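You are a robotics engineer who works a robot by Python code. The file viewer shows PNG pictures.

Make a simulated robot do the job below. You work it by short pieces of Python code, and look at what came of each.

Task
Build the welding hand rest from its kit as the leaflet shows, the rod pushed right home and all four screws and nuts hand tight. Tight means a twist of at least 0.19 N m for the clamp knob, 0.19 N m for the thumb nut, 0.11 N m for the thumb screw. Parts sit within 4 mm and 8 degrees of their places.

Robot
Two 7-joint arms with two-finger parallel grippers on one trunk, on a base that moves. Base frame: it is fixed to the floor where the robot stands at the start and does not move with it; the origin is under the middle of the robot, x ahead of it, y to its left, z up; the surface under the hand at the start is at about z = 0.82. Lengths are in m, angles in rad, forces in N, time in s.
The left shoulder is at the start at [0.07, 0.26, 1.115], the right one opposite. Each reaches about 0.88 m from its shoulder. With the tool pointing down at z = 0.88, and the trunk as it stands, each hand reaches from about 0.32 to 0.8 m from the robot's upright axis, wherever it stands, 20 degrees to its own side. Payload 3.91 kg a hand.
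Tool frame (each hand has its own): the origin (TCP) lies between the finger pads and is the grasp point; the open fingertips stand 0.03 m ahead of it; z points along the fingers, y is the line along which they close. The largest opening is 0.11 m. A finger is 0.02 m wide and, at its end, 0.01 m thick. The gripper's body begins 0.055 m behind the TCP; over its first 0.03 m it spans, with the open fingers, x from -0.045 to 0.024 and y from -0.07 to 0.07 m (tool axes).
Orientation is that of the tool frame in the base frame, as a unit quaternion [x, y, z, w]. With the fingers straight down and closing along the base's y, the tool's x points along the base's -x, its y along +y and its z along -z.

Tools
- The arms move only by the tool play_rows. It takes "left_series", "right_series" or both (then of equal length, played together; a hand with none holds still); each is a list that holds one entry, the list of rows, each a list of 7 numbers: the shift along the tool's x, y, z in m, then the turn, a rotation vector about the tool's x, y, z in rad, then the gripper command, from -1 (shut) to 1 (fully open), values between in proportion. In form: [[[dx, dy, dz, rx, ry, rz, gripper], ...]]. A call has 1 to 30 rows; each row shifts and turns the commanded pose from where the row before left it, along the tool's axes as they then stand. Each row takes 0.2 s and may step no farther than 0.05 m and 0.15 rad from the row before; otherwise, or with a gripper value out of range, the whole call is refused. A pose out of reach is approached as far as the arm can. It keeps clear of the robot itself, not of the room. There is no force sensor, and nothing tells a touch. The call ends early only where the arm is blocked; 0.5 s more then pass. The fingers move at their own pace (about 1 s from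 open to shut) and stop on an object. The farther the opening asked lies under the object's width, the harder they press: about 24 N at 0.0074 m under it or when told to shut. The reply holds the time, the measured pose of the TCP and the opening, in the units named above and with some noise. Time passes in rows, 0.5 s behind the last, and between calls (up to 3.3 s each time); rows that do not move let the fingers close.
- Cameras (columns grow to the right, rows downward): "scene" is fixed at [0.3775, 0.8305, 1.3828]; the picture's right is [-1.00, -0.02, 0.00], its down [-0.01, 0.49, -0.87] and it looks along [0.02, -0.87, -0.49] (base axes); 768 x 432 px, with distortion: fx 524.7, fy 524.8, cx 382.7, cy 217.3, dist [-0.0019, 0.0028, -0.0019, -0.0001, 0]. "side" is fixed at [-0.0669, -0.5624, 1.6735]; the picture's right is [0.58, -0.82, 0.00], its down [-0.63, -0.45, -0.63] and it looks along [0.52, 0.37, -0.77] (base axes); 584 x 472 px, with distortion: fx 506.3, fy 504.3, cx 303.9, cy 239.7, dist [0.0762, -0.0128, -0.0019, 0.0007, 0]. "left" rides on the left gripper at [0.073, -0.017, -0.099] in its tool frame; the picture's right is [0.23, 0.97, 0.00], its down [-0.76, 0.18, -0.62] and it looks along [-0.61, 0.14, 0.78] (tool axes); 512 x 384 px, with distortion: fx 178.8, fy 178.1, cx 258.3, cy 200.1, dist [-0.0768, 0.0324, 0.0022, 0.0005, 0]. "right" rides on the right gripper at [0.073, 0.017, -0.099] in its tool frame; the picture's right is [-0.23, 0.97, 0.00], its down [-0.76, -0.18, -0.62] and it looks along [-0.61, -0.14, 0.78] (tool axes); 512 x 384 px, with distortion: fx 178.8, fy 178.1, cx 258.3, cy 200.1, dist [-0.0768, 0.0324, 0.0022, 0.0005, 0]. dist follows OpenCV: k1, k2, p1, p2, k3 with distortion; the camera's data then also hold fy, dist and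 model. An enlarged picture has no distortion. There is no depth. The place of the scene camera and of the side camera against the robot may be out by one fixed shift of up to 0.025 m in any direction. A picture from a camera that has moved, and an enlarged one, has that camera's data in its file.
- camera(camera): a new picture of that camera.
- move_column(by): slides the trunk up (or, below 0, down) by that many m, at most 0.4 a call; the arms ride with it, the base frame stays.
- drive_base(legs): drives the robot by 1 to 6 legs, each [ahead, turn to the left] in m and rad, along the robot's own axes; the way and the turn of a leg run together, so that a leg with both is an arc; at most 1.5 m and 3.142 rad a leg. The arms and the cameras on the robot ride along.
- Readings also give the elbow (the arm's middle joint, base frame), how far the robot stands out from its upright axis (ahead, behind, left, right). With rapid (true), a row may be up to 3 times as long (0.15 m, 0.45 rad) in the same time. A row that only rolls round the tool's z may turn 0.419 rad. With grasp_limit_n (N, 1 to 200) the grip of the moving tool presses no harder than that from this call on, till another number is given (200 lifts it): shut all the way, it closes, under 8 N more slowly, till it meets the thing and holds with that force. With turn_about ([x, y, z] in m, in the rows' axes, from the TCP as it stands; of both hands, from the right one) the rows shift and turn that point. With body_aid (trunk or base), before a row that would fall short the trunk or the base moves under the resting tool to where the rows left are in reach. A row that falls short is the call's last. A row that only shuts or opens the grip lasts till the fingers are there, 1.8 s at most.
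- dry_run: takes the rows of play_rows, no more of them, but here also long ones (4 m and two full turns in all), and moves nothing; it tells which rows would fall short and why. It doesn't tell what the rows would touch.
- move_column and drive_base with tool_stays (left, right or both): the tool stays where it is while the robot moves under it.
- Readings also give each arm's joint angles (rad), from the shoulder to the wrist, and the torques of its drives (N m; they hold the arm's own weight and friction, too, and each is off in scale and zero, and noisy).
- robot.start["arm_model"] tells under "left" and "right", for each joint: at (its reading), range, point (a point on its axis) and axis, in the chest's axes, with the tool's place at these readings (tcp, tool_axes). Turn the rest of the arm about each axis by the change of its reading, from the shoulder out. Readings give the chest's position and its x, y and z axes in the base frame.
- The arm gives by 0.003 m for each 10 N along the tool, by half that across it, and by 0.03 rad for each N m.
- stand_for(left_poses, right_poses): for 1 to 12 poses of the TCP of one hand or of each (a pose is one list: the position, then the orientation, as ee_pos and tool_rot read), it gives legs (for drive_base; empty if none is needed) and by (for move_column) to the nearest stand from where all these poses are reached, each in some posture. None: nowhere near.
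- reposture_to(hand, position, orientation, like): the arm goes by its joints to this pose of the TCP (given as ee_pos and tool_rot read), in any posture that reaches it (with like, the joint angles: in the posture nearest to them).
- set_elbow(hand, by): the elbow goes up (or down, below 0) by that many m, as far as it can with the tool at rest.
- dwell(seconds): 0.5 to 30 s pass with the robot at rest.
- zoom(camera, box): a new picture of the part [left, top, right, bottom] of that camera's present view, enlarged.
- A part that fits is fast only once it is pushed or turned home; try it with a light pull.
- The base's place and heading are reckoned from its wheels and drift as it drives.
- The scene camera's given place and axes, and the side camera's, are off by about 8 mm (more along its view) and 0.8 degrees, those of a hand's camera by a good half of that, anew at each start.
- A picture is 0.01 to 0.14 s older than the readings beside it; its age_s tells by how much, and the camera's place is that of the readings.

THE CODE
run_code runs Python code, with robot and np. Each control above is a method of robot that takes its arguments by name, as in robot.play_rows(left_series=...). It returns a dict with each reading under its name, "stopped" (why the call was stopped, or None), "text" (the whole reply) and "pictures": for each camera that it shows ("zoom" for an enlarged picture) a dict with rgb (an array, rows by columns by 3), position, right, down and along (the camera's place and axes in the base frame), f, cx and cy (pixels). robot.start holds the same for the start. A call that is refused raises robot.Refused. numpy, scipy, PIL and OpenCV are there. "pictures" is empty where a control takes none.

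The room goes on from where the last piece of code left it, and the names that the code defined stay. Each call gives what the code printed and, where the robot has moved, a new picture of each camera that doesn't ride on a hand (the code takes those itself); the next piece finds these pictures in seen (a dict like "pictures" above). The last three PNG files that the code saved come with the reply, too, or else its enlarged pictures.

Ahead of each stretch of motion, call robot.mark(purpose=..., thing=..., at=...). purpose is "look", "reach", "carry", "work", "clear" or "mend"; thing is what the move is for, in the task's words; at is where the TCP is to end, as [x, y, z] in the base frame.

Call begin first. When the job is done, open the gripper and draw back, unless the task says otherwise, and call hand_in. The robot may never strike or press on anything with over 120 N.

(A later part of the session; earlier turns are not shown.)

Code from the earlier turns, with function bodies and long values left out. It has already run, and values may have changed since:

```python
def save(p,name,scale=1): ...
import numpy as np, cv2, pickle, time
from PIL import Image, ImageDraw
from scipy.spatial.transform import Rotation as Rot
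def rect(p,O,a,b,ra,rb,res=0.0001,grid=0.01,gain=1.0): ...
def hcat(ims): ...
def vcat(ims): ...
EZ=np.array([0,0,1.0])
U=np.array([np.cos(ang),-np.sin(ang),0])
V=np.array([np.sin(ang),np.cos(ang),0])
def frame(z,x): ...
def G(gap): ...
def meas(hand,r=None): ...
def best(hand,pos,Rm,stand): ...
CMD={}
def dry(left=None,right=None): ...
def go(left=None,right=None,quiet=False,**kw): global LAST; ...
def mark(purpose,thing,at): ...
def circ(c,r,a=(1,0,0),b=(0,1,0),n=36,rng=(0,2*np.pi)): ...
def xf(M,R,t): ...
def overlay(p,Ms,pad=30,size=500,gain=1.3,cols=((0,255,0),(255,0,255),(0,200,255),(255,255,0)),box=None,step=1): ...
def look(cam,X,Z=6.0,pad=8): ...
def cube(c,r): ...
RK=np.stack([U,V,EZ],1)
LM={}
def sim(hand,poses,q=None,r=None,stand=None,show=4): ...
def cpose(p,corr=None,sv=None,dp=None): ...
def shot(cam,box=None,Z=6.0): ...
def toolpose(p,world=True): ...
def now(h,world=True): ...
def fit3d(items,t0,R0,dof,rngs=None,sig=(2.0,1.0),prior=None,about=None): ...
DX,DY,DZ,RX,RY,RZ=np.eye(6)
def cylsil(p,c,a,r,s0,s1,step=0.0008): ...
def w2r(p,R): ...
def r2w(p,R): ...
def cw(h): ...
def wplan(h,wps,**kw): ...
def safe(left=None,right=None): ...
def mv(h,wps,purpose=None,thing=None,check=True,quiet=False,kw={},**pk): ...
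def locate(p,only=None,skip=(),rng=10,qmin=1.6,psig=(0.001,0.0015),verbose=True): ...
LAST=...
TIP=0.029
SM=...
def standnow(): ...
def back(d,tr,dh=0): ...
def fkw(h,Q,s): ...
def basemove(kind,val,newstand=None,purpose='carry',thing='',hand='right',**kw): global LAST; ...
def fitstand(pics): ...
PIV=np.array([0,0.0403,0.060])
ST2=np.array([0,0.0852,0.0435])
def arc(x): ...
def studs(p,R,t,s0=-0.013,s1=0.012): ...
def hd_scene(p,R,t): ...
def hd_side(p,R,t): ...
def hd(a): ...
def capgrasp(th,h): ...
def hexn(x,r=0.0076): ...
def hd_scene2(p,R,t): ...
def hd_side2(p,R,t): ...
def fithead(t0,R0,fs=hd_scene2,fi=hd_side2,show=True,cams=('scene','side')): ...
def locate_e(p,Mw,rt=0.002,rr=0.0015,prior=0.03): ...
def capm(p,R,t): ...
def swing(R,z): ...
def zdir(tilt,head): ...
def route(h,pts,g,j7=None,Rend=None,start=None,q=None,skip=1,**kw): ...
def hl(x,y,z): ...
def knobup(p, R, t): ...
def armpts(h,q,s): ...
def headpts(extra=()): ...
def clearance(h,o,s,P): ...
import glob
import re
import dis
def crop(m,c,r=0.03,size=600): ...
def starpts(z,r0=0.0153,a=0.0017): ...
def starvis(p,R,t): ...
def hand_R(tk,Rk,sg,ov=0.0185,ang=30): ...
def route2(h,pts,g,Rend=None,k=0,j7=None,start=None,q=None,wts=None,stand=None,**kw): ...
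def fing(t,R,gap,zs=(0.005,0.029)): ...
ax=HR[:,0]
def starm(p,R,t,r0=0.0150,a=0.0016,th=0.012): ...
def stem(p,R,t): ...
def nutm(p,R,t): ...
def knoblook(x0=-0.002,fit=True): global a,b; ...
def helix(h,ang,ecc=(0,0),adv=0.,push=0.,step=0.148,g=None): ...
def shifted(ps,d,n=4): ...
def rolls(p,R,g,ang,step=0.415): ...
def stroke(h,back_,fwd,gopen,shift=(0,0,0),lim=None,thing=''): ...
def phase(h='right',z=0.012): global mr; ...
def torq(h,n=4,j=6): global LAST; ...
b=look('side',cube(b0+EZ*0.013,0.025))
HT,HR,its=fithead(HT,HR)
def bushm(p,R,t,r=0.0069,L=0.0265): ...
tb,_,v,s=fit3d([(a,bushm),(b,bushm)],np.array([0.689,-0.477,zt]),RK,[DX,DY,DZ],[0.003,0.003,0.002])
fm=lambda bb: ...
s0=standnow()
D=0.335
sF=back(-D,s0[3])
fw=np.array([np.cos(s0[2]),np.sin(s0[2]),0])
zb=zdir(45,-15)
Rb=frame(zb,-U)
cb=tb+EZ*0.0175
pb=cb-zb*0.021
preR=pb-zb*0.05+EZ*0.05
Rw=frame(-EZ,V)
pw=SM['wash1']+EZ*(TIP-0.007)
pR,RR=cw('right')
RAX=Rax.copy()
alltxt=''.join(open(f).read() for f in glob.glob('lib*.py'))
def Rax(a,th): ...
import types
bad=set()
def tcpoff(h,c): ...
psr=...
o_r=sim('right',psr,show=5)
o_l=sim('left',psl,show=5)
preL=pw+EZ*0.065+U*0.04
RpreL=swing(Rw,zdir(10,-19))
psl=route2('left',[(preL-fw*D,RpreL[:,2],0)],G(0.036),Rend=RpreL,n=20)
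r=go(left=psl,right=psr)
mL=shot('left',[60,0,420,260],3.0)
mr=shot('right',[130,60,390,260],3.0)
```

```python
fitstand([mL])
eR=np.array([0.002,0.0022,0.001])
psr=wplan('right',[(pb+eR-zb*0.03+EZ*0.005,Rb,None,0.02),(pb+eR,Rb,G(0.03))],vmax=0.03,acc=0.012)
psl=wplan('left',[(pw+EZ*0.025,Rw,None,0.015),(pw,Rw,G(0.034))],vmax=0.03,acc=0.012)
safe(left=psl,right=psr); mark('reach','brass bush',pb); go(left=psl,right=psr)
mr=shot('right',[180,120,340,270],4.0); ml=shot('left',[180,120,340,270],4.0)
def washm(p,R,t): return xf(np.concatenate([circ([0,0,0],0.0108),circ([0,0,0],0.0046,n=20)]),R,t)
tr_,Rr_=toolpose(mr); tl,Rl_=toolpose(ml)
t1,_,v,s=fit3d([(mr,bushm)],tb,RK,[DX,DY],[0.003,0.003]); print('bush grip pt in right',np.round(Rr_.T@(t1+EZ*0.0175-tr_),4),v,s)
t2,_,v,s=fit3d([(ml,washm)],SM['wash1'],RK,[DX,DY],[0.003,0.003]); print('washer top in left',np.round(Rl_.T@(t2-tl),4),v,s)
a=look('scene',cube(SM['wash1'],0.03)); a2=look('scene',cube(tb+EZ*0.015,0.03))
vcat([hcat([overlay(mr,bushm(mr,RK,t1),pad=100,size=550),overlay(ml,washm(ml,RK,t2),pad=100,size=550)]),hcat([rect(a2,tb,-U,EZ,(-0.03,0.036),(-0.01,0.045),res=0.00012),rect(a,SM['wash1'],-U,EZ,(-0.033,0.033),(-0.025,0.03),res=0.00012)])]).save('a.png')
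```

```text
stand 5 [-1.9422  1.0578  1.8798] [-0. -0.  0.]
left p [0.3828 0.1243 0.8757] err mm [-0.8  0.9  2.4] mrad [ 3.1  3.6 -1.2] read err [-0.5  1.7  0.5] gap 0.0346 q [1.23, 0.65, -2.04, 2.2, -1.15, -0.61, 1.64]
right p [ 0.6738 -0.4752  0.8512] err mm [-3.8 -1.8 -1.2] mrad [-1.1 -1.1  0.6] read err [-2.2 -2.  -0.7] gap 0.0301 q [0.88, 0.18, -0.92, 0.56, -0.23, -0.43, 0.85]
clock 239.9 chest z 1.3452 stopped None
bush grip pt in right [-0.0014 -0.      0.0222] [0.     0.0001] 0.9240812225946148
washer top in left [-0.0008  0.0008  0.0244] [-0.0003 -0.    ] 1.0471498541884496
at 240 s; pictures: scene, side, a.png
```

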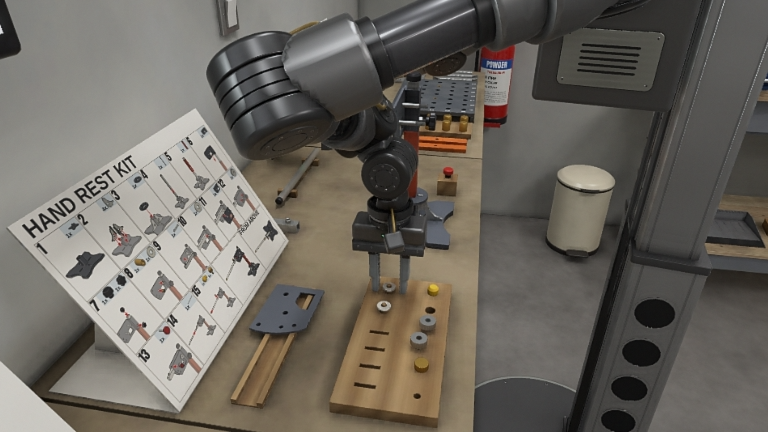

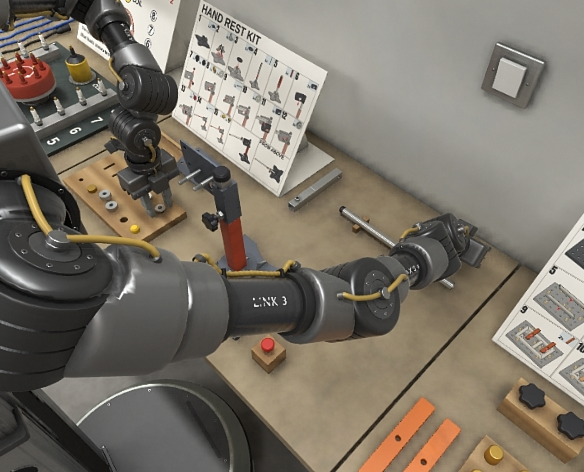

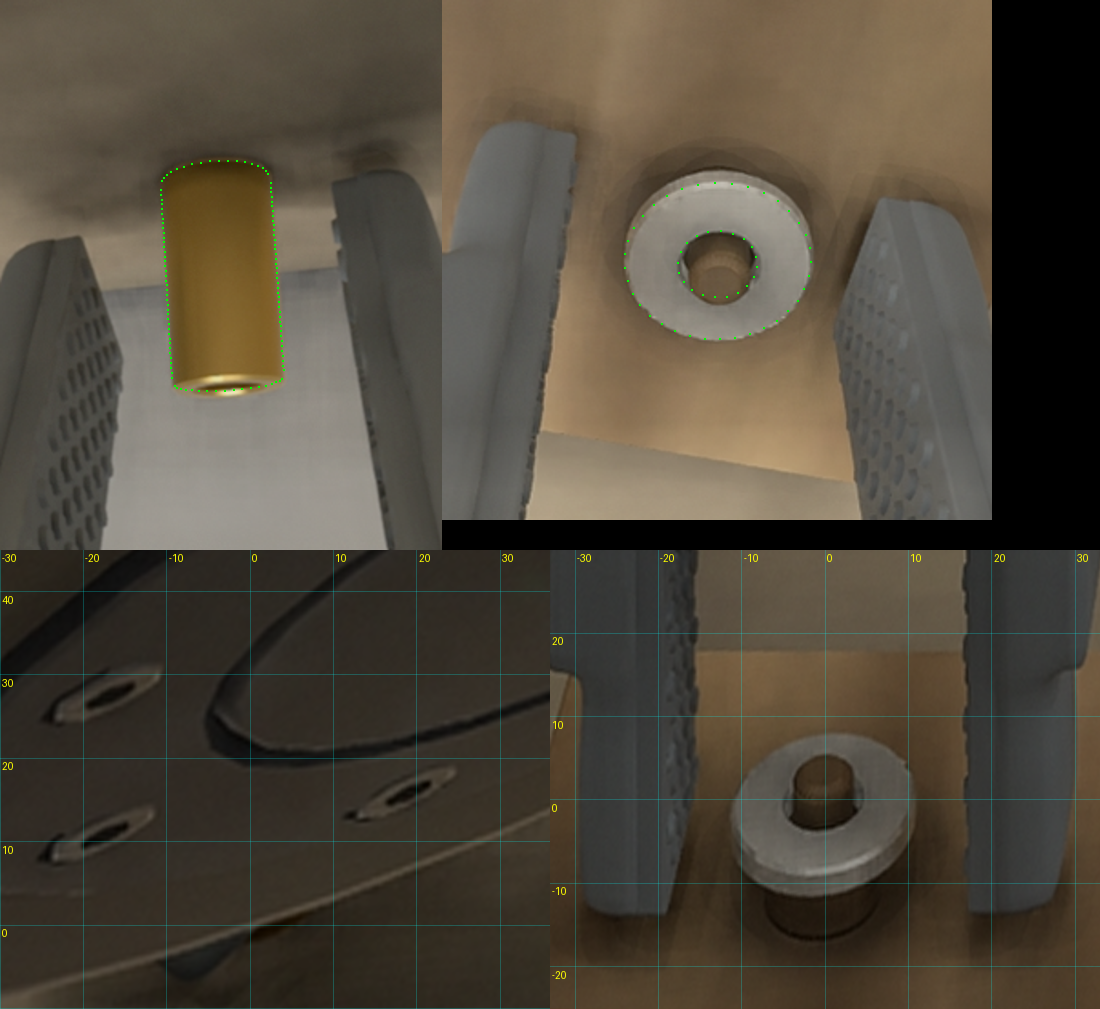

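```python
r=go(left=[CMD['left'][:2]+[-1.]] if isinstance(CMD['left'],list) else None,right=[list(CMD['right'][:2])+[-1.]],grasp_limit_n=10,quiet=True)
print(r['left_finger_gap'],r['right_finger_gap'])
pL,RL=cw('left'); pR,RR=cw('right')
psr=wplan('right',[(pR+EZ*0.04,RR,None,0.02),(preR,RR,None)],vmax=0.03,acc=0.012)
psl=wplan('left',[(pL+EZ*0.03,RL,None,0.012),(preL,RpreL,None)],vmax=0.03,acc=0.008)
safe(left=psl,right=psr); mark('carry','brass bush',preR); go(left=psl,right=psr)
mr=shot('right',[180,120,340,270],4.0); ml=shot('left',[180,120,340,270],4.0)
tr_,Rr_=toolpose(mr); tl,Rl_=toolpose(ml)
BR0=(Rb.T@(tb-pb)+[-0.0014,0,0.0012],Rb.T@RK)
t1,R1,v,s=fit3d([(mr,bushm)],tr_+Rr_@BR0[0],Rr_@BR0[1],[DX,DY,DZ],[0.002,0.002,0.002],prior=0.01); print('bush',v,s)
t2,R2,v,s=fit3d([(ml,washm)],tl+Rl_@[0,0,0.0228],Rl_,[DX,DY,RY],[0.003,0.002,0.2]); print('washer top in left',np.round(Rl_.T@(t2-tl),4),v,s)
hcat([overlay(mr,bushm(mr,R1,t1),pad=100,size=650),overlay(ml,washm(ml,R2,t2),pad=100,size=650)]).save('a.png')
```

```text
0.0214 0.0127
left p [0.4224 0.1181 0.9404] err mm [-0.7  1.4  2.1] mrad [ 3.1  5.1 -2.9] read err [-0.8  1.3  2. ] gap 0.0214 q [1.43, 0.65, -2.09, 2.36, -1.22, -0.67, 1.81]
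right p [ 0.6378 -0.4678  0.9354] err mm [-3.7 -1.4 -1.4] mrad [-4.8 -1.4  6. ] read err [-2.8 -3.  -1.3] gap 0.0127 q [0.8, 0.4, -0.84, 1.18, -0.44, -0.8, 1.02]
clock 243.9 chest z 1.3428 stopped None
bush [ 0.0005 -0.0017  0.0006] 0.8567125106392839
washer top in left [ 0.0001 -0.0004  0.0228] [ 0.0001 -0.0004  0.0526] 0.6858526964197003
at 244 s; pictures: scene, side, a.png
```

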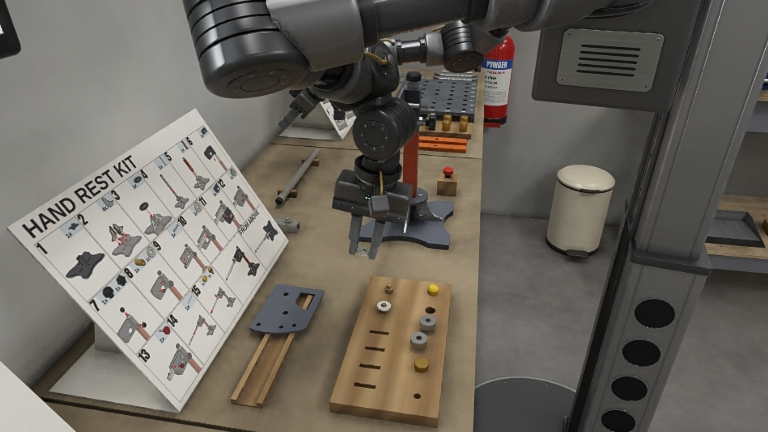

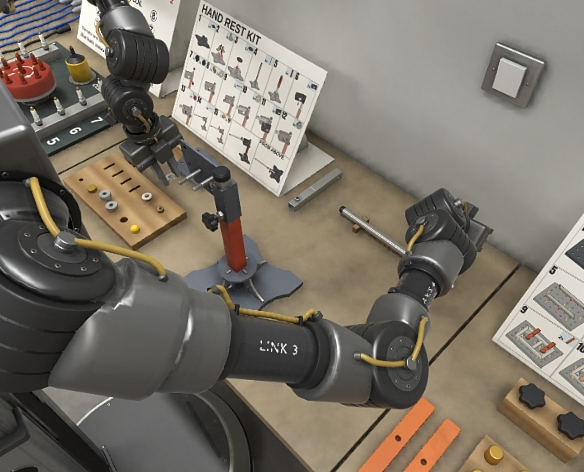

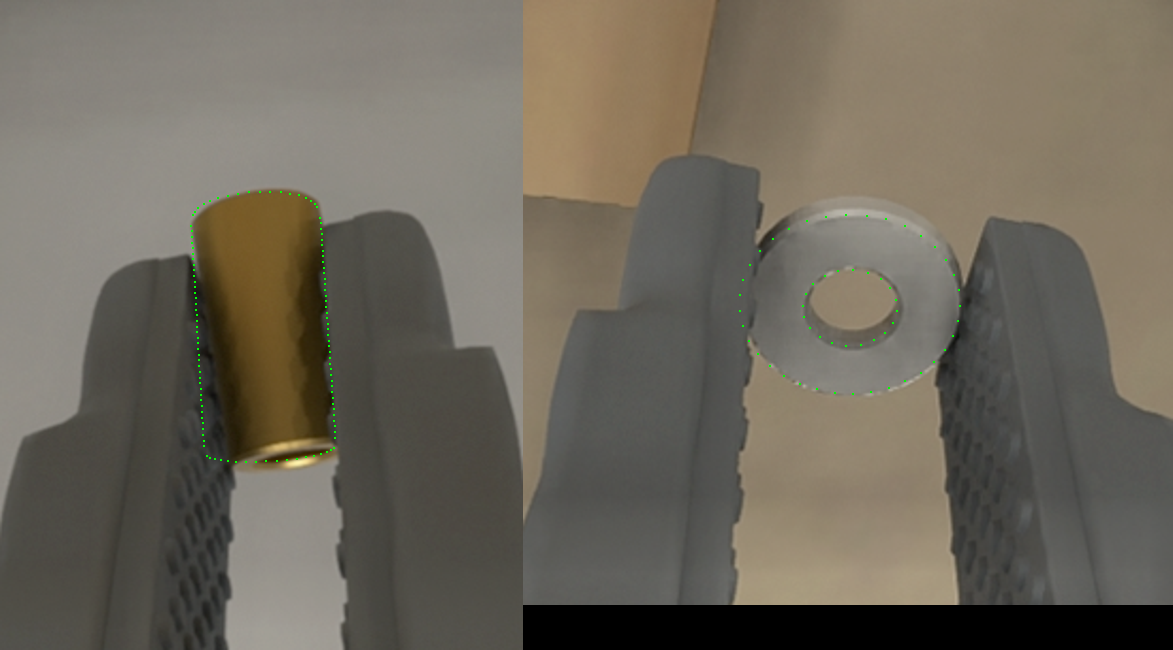

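```python
t0=tr_+Rr_@BR0[0]; R0=Rr_@BR0[1]
a=look('scene',cube(t0+EZ*0.015,0.03))
mr=shot('right',[200,150,320,250],6.0); tr_,Rr_=toolpose(mr); t0=tr_+Rr_@BR0[0]; R0=Rr_@BR0[1]
hcat([overlay(mr,[bushm(mr,R0,t0),fing(tr_,Rr_,0.0127)],pad=60,size=750),overlay(a,[bushm(a,R0,t0),fing(tr_,Rr_,0.0127)],pad=40,size=750)]).save('a.png')
print(BR0)
```

```text
(array([0.0109, 0.0017, 0.0346]), array([[-0.7104, -0.0674, -0.7006],
       [-0.    ,  0.9954, -0.0958],
       [ 0.7038, -0.0681, -0.7071]]))
at 244 s; pictures: a.png
```

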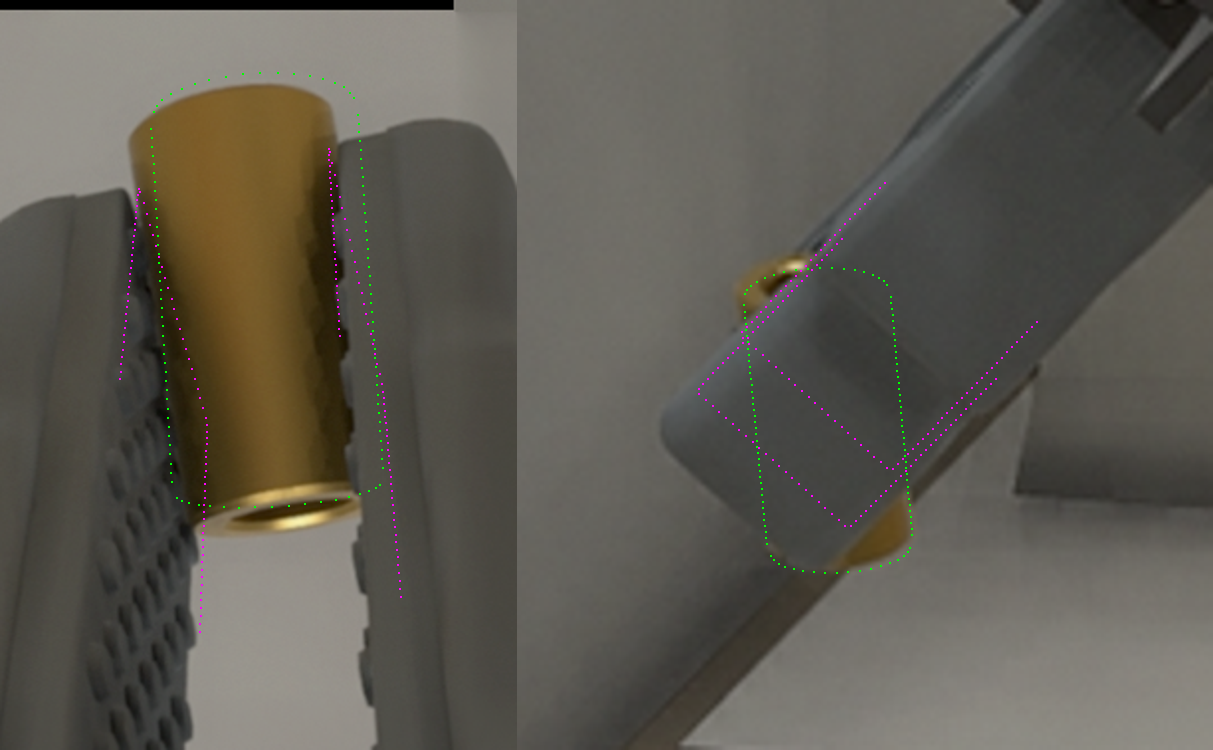

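```python
Rbl=frame([-0.704,0,-0.710],[-0.71,0,0.704])
def bush_ends(p,R,t,r=0.0069,L=0.0265):
    c=R.T@(cpose(p)[1]-t); an=np.arctan2(c[1],c[0])
    M=np.concatenate([xf(circ([0,0,L-0.0003],r-0.0004,n=24,rng=(an+1.9,an+4.4)),R,t),xf(circ([0,0,0.0004],r-0.0002,n=24,rng=(an-1.5,an+1.5)),R,t),cylsil(p,t,R[:,2],r,0.001,0.004,0.0003)])
    if p['cam']=='scene':
        P=M[:,:3]; cam=cpose(p)[1]; Y=(P-tr_)@Rr_; cc=Rr_.T@(cam-tr_); keep=np.ones(len(P),bool)
        for yy in(0.0064,0.0164):
            k=(np.sign(cc[1])*yy-Y[:,1])/(cc[1]-Y[:,1]); Q=Y+k[:,None]*(cc-Y); keep&=~((np.abs(Q[:,0])<0.0105)&(Q[:,2]<0.030))
        M=M[keep] if keep.sum()>3 else M[:4]
    return M
t1,R1,v,s=fit3d([(mr,bush_ends),(a,bush_ends)],tr_+Rr_@[0.0109,0,0.0346],Rr_@Rbl,[DX,DY,DZ,RY],[0.002,0.001,0.002,0.1],prior=0.01,about=[0,0,0.013]); print(v,s)
BR=(Rr_.T@(t1-tr_),Rr_.T@R1); print(BR)
hcat([overlay(mr,bush_ends(mr,R1,t1),pad=60,size=600),overlay(a,bush_ends(a,R1,t1),pad=40,size=600)]).save('a.png')
basemove('drive',[[-D,0]],newstand=6,purpose='carry',thing='brass bush',hand='right')
print(LAST['left_finger_gap'],LAST['right_finger_gap'])
```

```text
[ 0.0004 -0.0002  0.0005 -0.0157] 1.0516971674263955
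(array([ 0.0101, -0.0002,  0.0347]), array([[-0.7211, -0.    , -0.6929],
       [-0.    ,  1.    ,  0.    ],
       [ 0.6929, -0.    , -0.7211]]))
drive None [-0.3055  0.0931 -0.3342  0.2297]
left p [0.1068 0.2233 0.9407] err mm [-1.3  2.7  2.4] mrad [ 3.2 -1.4 -2.7] read err [0.1 3.  0.9] gap 0.0214 q [1.43, 0.65, -2.09, 2.37, -1.22, -0.68, 1.82]
right p [ 0.3206 -0.3646  0.9345] err mm [-2.7 -0.8 -2.3] mrad [-4.8  0.2  4.6] read err [-3.4 -0.7 -1.4] gap 0.0127 q [0.8, 0.39, -0.83, 1.18, -0.45, -0.8, 1.02]
clock 246.8 chest z 1.3434 stopped None
0.0214 0.0127
at 247 s; pictures: scene, side, a.png
```

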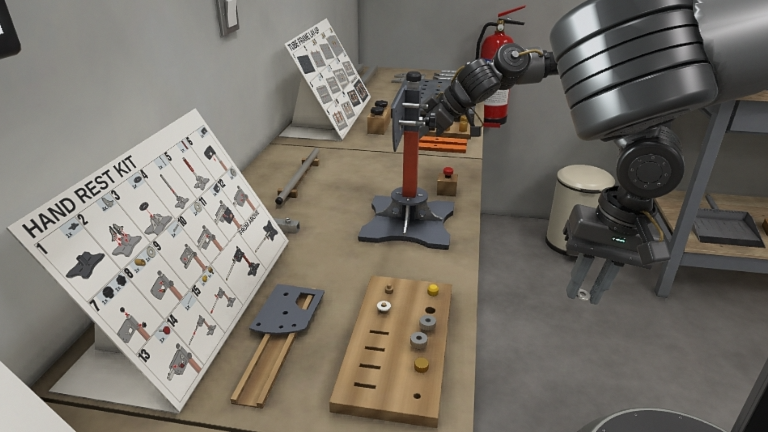

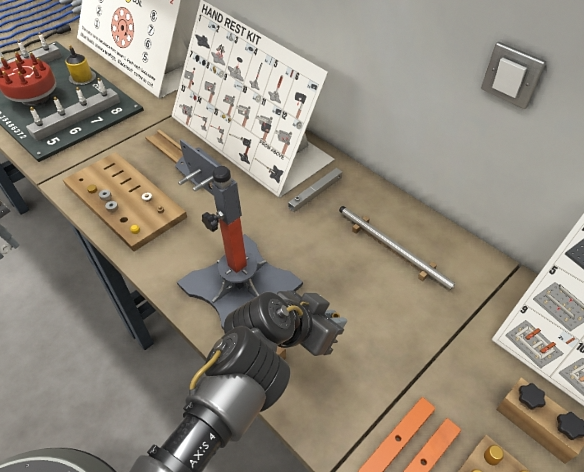

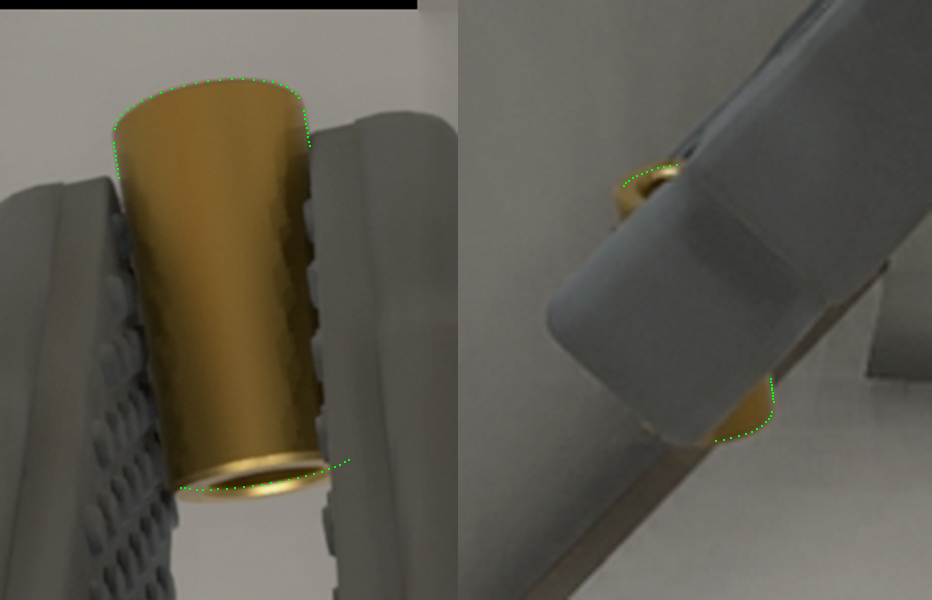

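```python
SKIP=[n for n in LM if n.startswith('bd') or n.startswith('slot') or n.startswith('bc')]+['wash1']
mL=shot('left',[260,60,512,260],3.0)
locate(mL,skip=SKIP,rng=20,psig=(.005,.005)); fitstand([mL])
HT,HR,its=fithead(HT,HR); ax=HR[:,0]; RAX=np.stack([HR[:,1],HR[:,2],HR[:,0]],1)
def bushpose(x,roll=0.):
    """tool pose with the bush's front end at head-x = x on stud 2"""
    Rbw=frame(-ax,-HR[:,2]); Rbw=Rax(ax,roll)@Rbw; R=Rbw@BR[1].T; return hl(x,*ST2[-2:])-R@BR[0],R
print(ST2,PIV)
for roll in(0,-0.4,0.4):
    p,R=bushpose(-0.039,roll); print(roll,np.round(p,3),np.round(R[:,2],2),np.round(R[:,0],2),fm(best('right',*w2r(p,R),standnow())),fm(best('right',*w2r(*bushpose(0.0137,roll)),standnow())))
save(mL,'a.png')
```

```text
locate dp [-2.3  1.3 -0.5  1.7  0.7  2.9] {'cv_p': 0.0, 'cv_s': 0.2, 'cv_3': 0.0, 'nut1': 0.3, 'nut2': 0.2, 'tscrew': 0.1, 'cwin': 18.2, 'wash2': 0.4}
stand 6 [-3.4098  2.2259  4.7631] [ 0.  0. -0.]
head [ -0.22   0.82 196.02] [-9.   1.7  0.1] 1.0
[0.     0.0852 0.0435] [0.     0.0403 0.06  ]
0 [ 0.284 -0.039  1.087] [ 0.71 -0.12 -0.69] [ 0.69 -0.11  0.72] (0.33, [0.77, -0.07, -0.98, 1.64, 0.13, -1.59, -2.41]) (0.32, [1.43, -0.08, -1.52, 1.26, -1.15, -0.87, -0.63])
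-0.4 [ 0.285 -0.033  1.086] [ 0.66 -0.39 -0.64] [0.73 0.17 0.66] (0.24, [0.98, -0.1, -1.29, 1.49, 0.15, -1.77, -2.42]) (0.24, [1.0, -0.16, -1.16, 1.27, -0.07, -1.61, -2.32])
0.4 [ 0.283 -0.046  1.086] [ 0.75  0.14 -0.64] [ 0.64 -0.39  0.67] (0.57, [1.37, 0.17, -1.55, 1.67, -0.89, -0.85, -0.44]) (0.53, [1.31, 0.13, -1.44, 1.45, -0.79, -0.77, -0.71])
at 247 s; pictures: a.png
```

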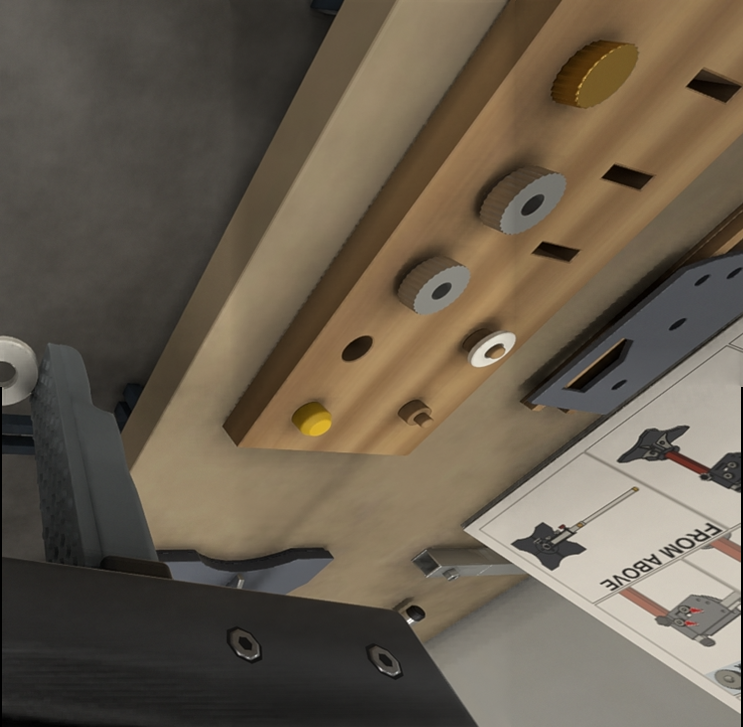

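```python
ROLL=0.3
ph,Rh=bushpose(-0.039,ROLL); eR=np.array([0.0025,0.0015,0.001])
for k in(0,-1):
    psr=route2('right',[(np.array([0.245,-0.26,1.02]),zdir(47,-8),0.06),(ph+eR-ax*0.05-V*0.02,Rh[:,2],0.03),(ph+eR,Rh[:,2],0)],-1,Rend=Rh,k=k,wts=[1,1.2,0.1],wmax=0.14)
    pin=wplan('right',[(bushpose(0.0137,ROLL)[0],Rh,None)],start=psr[-1])
    o=sim('right',psr+pin,show=6); print(k,len(psr),clearance('right',o,standnow(),headpts()))
    try: safe(right=psr+pin); print('ok')
    except Exception as e: print(e)
    if abs(o[-1][6])<2.6: break
```

```text
[[ 0.88  0.51 -1.03  1.52 -0.61 -0.92  0.77  0.   -0.12 -0.42  1.14]
 [ 1.04  0.5  -1.21  1.79 -0.94 -1.01  0.47  0.   -0.09 -0.42  1.18]
 [ 1.24  0.28 -1.38  1.84 -1.19 -1.02  0.14  0.   -0.02 -0.36  1.23]
 [ 1.36  0.11 -1.49  1.62 -1.04 -0.89 -0.44  0.    0.02 -0.31  1.27]
 [ 1.38  0.08 -1.52  1.42 -0.87 -0.78 -0.63  0.    0.03 -0.3   1.27]]
0 24 [128. 125. 122. 122. 125. 129. 124. 121. 121. 120. 118. 102.  89.  81.  79.  83.  91.  98. 106. 115. 114.  97.  79.  72.  64.  46.  34.  29.]
ok
at 247 s; pictures: scene, side
```

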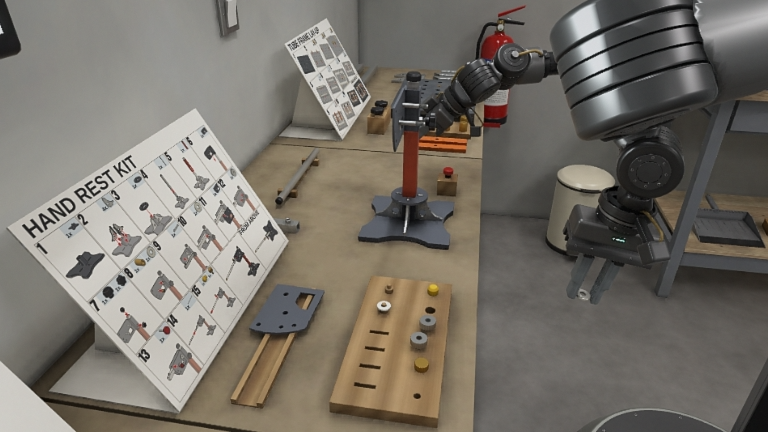

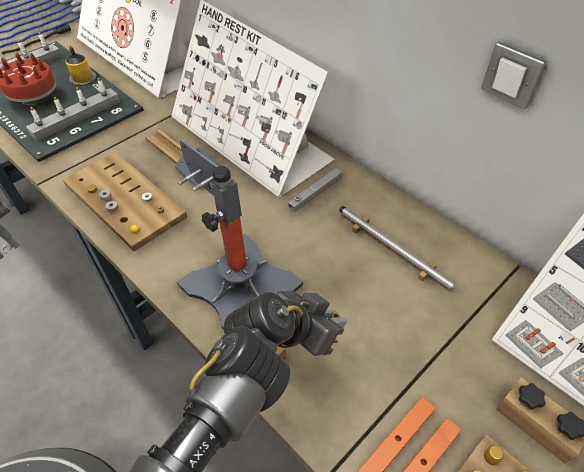

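```python
psr=route2('right',[(np.array([0.225,-0.26,1.035]),zdir(47,-8),0.06),(ph+eR-ax*0.06-V*0.015,Rh[:,2],0.03),(ph+eR,Rh[:,2],0)],-1,Rend=Rh,k=0,wts=[1,1.2,0.1],wmax=0.14)
safe(right=psr); mark('carry','brass bush',ph); go(right=psr)
st2=hl(-0.031,*ST2[-2:])
def studlook(c,h,r=(-0.04,0.02),w=0.02,res=0.00008):
    global a,b,mh
    a=look('scene',cube(c-ax*0.01,0.03)); b=look('side',cube(c-ax*0.01,0.03)); mh=look(h,cube(c-ax*0.008,0.015),Z=5.0)
    return vcat([hcat([rect(a,c,ax,HR[:,2],r,(-w,w),gain=1.3,res=res,grid=0.005),rect(b,c,ax,HR[:,1],r,(-w,w),gain=1.3,res=res,grid=0.005)])])
i1=studlook(st2,'right')
tr_,Rr_=toolpose(mh); tB,RB=tr_+Rr_@BR[0],Rr_@BR[1]
print('bush front',np.round(RAX.T@(tB-st2),4),np.round(RAX.T@RB[:,2],4))
stud=lambda p,c: cylsil(p,c,ax,0.0039,0.002,0.04,0.0005)
i2=overlay(mh,[bush_ends(mh,RB,tB),stud(mh,st2)],pad=60,size=700)
vcat([i1,hcat([i2,rect(mh,st2,ax,HR[:,1],(-0.04,0.02),(-0.02,0.02),gain=1.3,res=0.00008,grid=0.005)])]).save('a.png')
```

```text
right p [ 0.2848 -0.0453  1.085 ] err mm [-4.1  1.  -2.5] mrad [-7.  -1.7  6.1] read err [-4.5  0.5 -2.7] gap 0.0127 q [1.44, 0.11, -1.6, 1.65, -1.0, -0.85, -0.35]
clock 252.9 chest z 1.3423 stopped None
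bush front [ 0.0023 -0.0014 -0.01  ] [-0.0061 -0.0029 -1.    ]
at 253 s; pictures: scene, side, a.png
```

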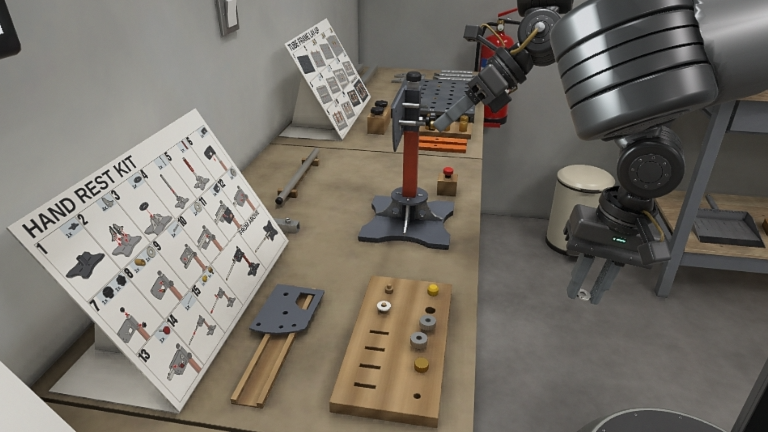

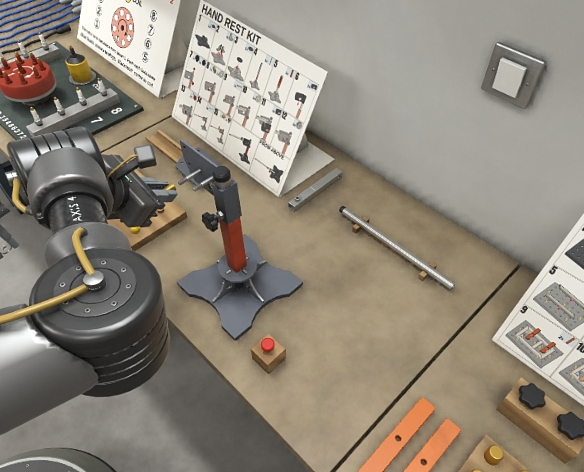

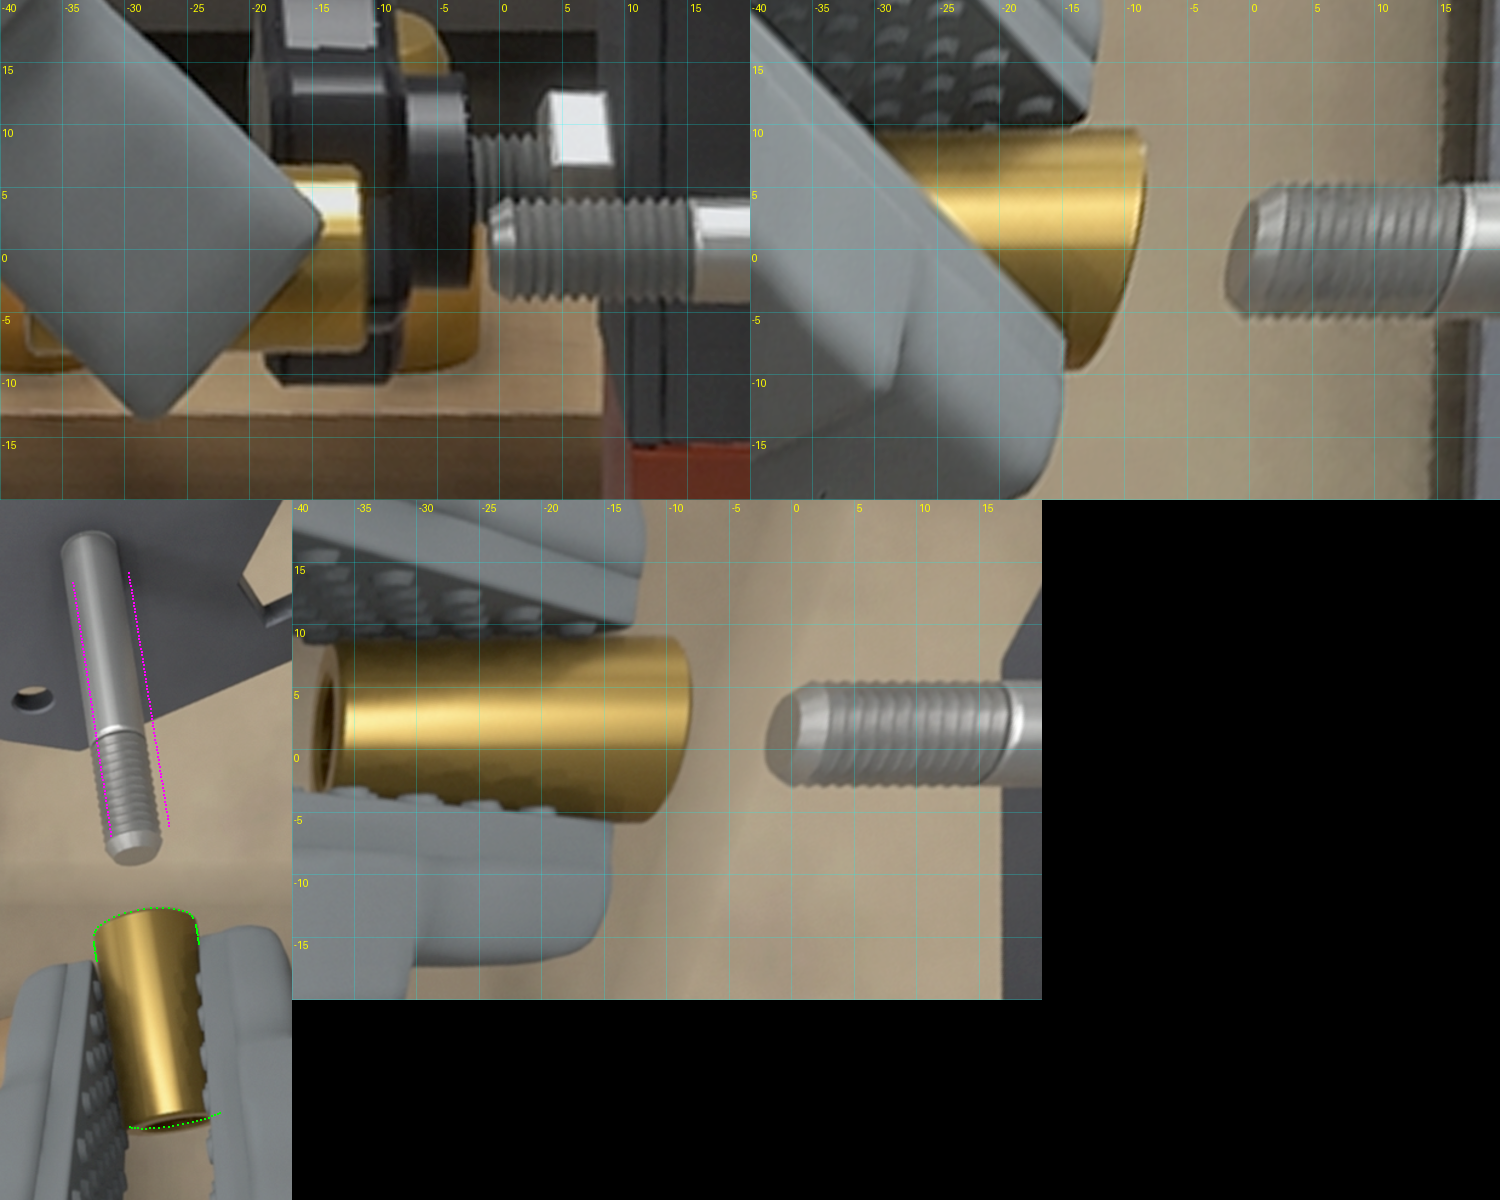

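```python
pR,RR=cw('right')
Rc=Rax(HR[:,1],0.010); cpt=tB-ax*0.005
p1=cpt+Rc@(pR-cpt)+RAX@[-0.0005,0.0005,0]; R1=Rc@RR
mv('right',[(p1+ax*0.005,R1,None,0.002),(p1+ax*0.0185,R1,None)],'carry','brass bush',vmax=0.004,acc=0.004)
print(np.round(LAST['right_joint torques'],2))
i1=studlook(st2,'right',r=(-0.025,0.035))
vcat([i1,rect(mh,st2,ax,HR[:,1],(-0.025,0.035),(-0.02,0.02),gain=1.3,res=0.00008,grid=0.005)]).save('a.png')
```

```text
right p [ 0.3031 -0.0497  1.0856] err mm [-4.1  0.2 -2.5] mrad [-3.8  1.2  7.5] read err [-4.2  0.4 -1.8] gap 0.0127 q [1.44, 0.1, -1.6, 1.57, -0.96, -0.79, -0.42]
clock 255.2 chest z 1.3423 stopped None
[28.58 -1.23  8.13  0.3   1.02 -0.35  0.04]
at 255 s; pictures: scene, side, a.png
```

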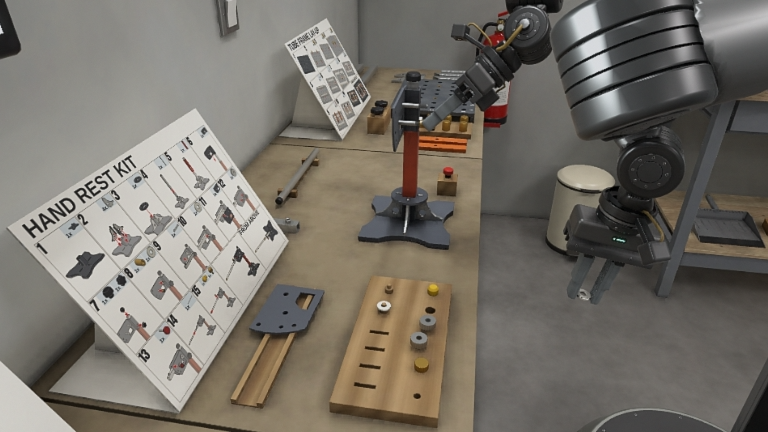

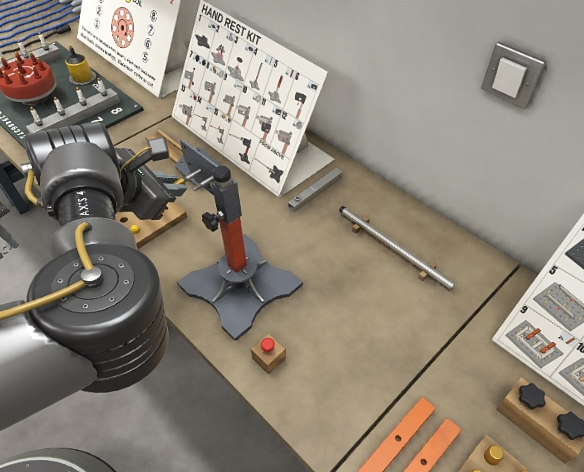

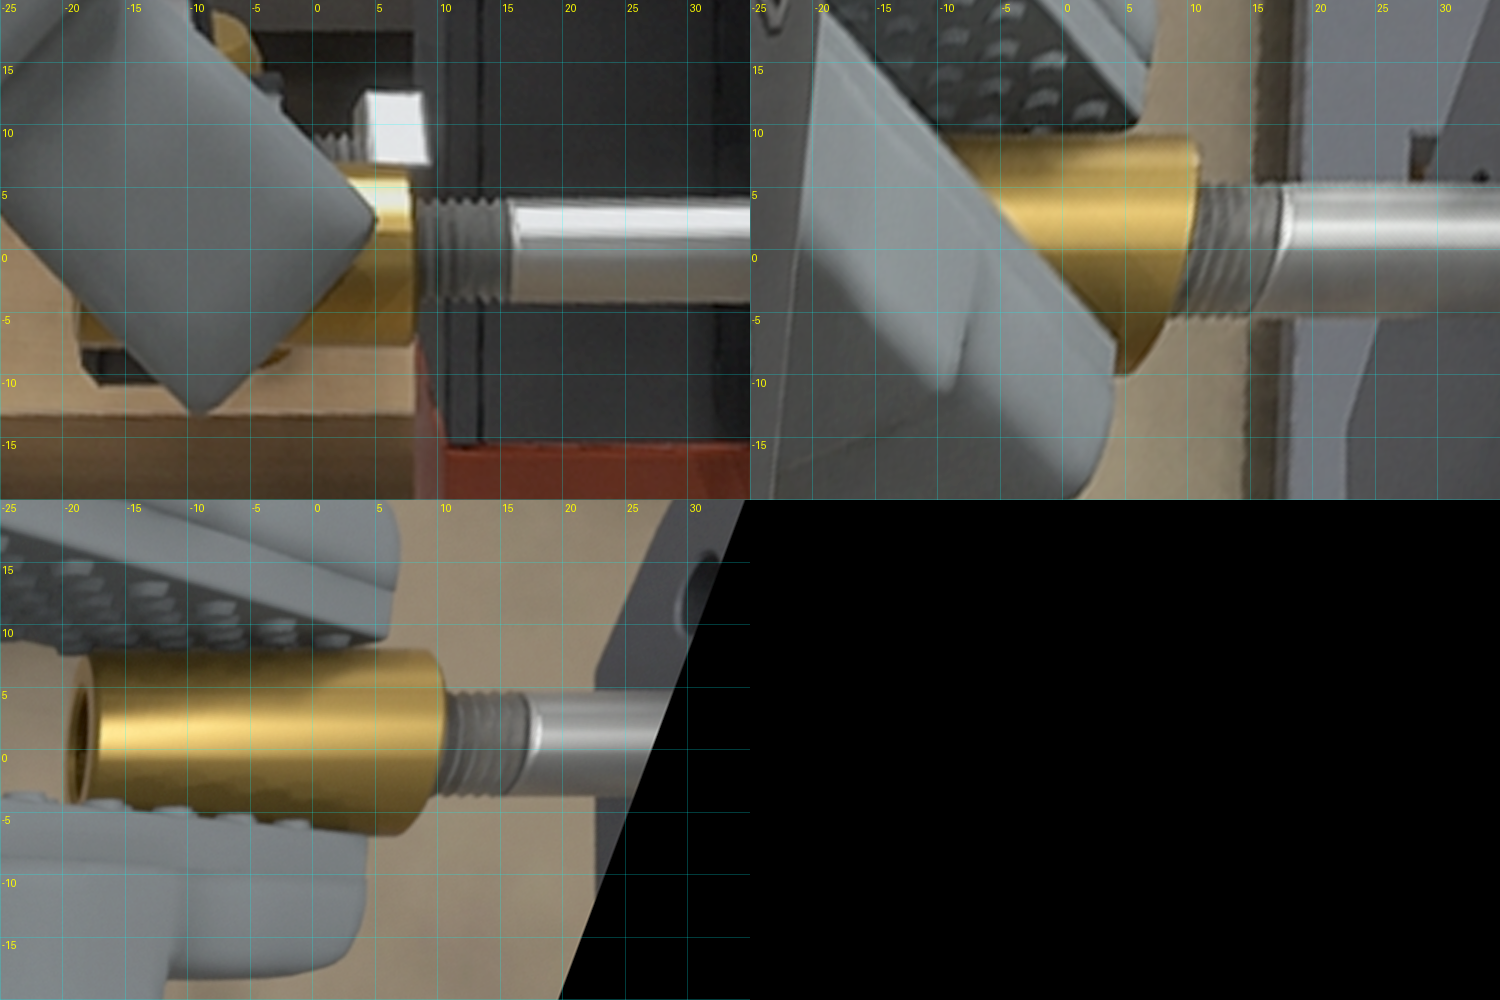

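```python
pR,RR=cw('right')
mv('right',[(pR+RAX@[0,0.0003,0.0372],RR,None)],'carry','brass bush',vmax=0.007,acc=0.004)
print(np.round(LAST['right_joint torques'],2))
i1=studlook(st2+ax*0.04,'right',r=(-0.045,0.015))
vcat([i1,rect(mh,st2+ax*0.04,ax,HR[:,1],(-0.045,0.015),(-0.02,0.02),gain=1.3,res=0.00008,grid=0.005)]).save('a.png')
```

```text
right p [ 0.3375 -0.0553  1.0851] err mm [-6.4  0.9 -3.4] mrad [-4.9  2.4  6.8] read err [-5.9  0.  -3.2] gap 0.0127 q [1.45, 0.07, -1.61, 1.42, -0.86, -0.71, -0.55]
clock 257.0 chest z 1.3424 stopped None
[29.89 -0.79  7.63 -0.05  1.03 -0.36  0.07]
at 257 s; pictures: scene, side, a.png
```

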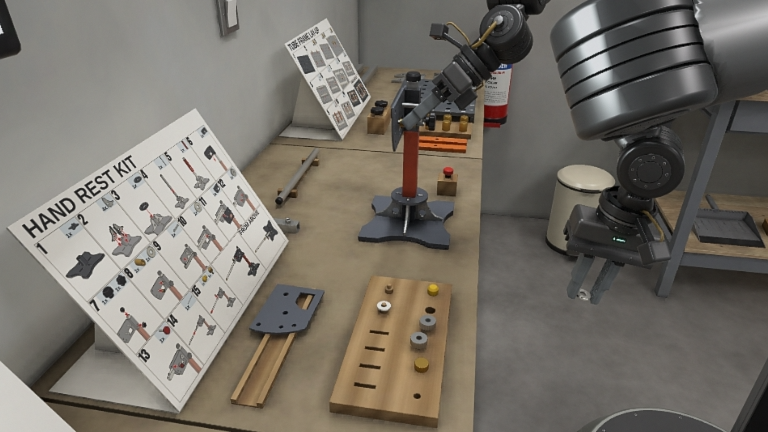

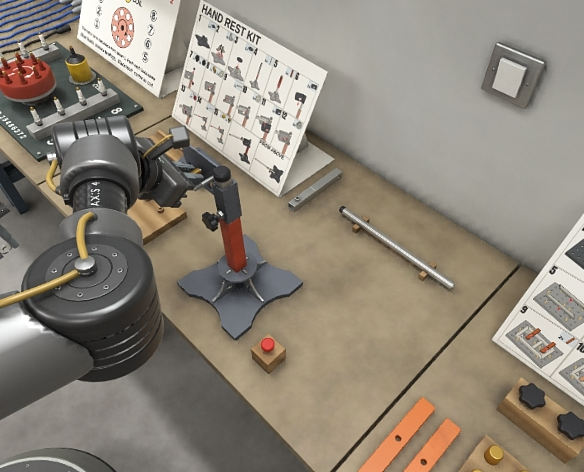

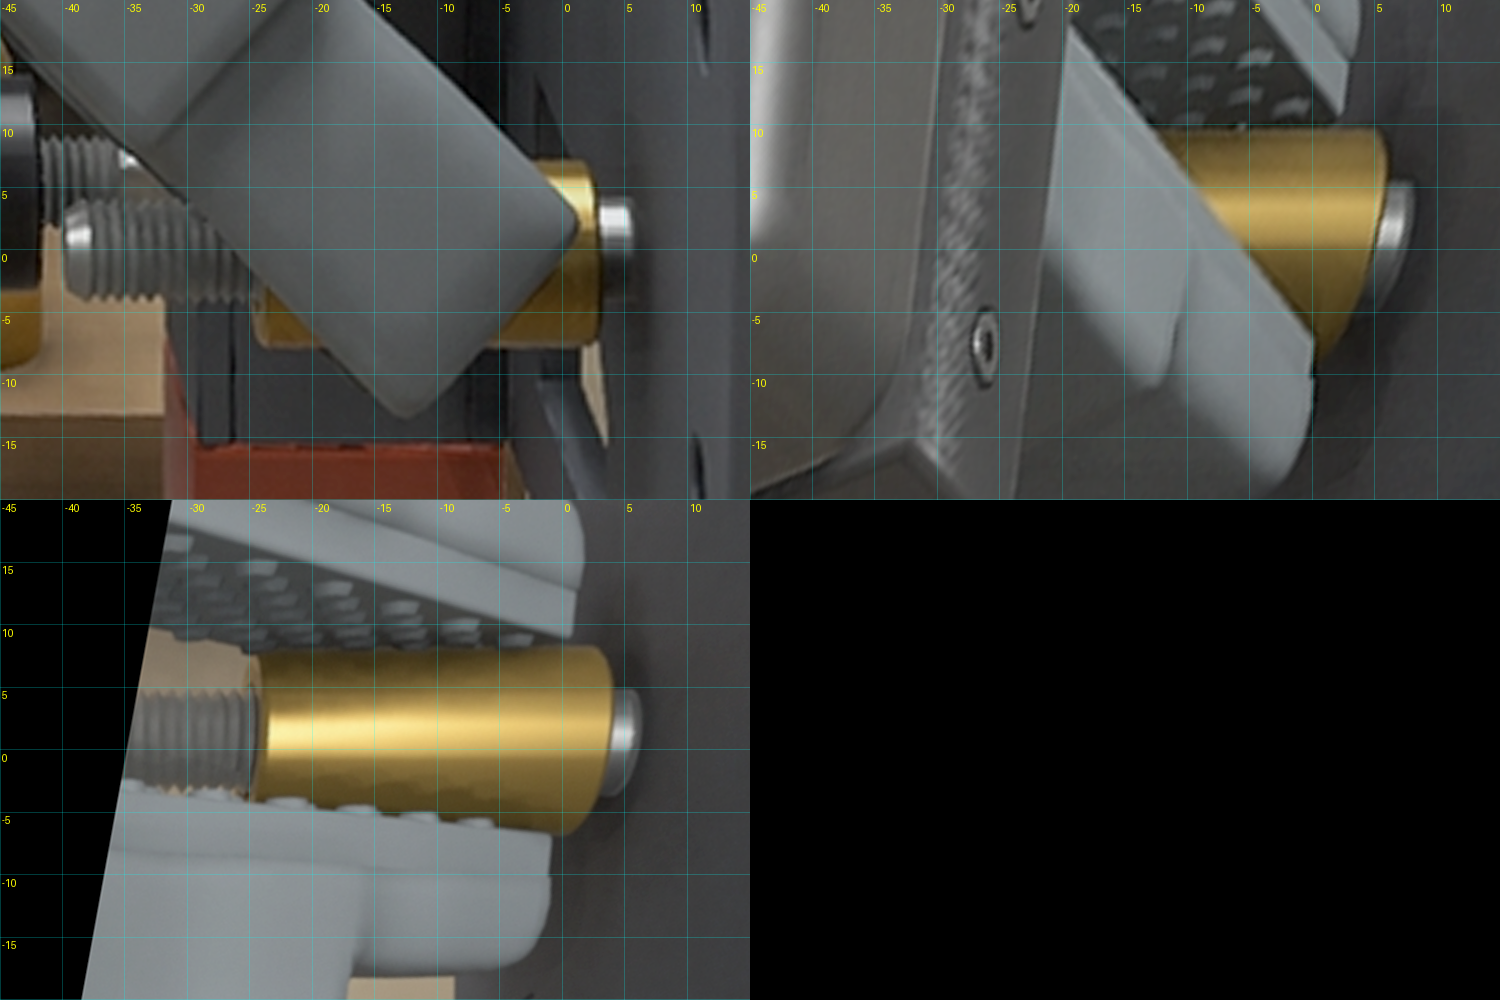

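```python
pR,RR=cw('right')
mv('right',[(pR+RAX@[0,0.0003,0.0035],RR,None)],'work','brass bush',vmax=0.0012,acc=0.001,kw=dict(grasp_limit_n=18))
print(np.round(LAST['right_joint torques'],2))
i1=studlook(st2+ax*0.04,'right',r=(-0.045,0.015))
vcat([i1,rect(mh,st2+ax*0.04,ax,HR[:,1],(-0.045,0.015),(-0.02,0.02),gain=1.3,res=0.00008,grid=0.005)]).save('a.png')
```

```text
right p [ 0.3417 -0.0581  1.0851] err mm [-5.6 -1.3 -3.6] mrad [-6.6  1.5  7.3] read err [-4.4  1.3 -2.8] gap 0.0122 q [1.45, 0.07, -1.61, 1.4, -0.85, -0.7, -0.56]
clock 258.0 chest z 1.3423 stopped None
[30.85  0.16  8.36  0.21  0.98 -0.46  0.14]
at 258 s; pictures: scene, side, a.png
```

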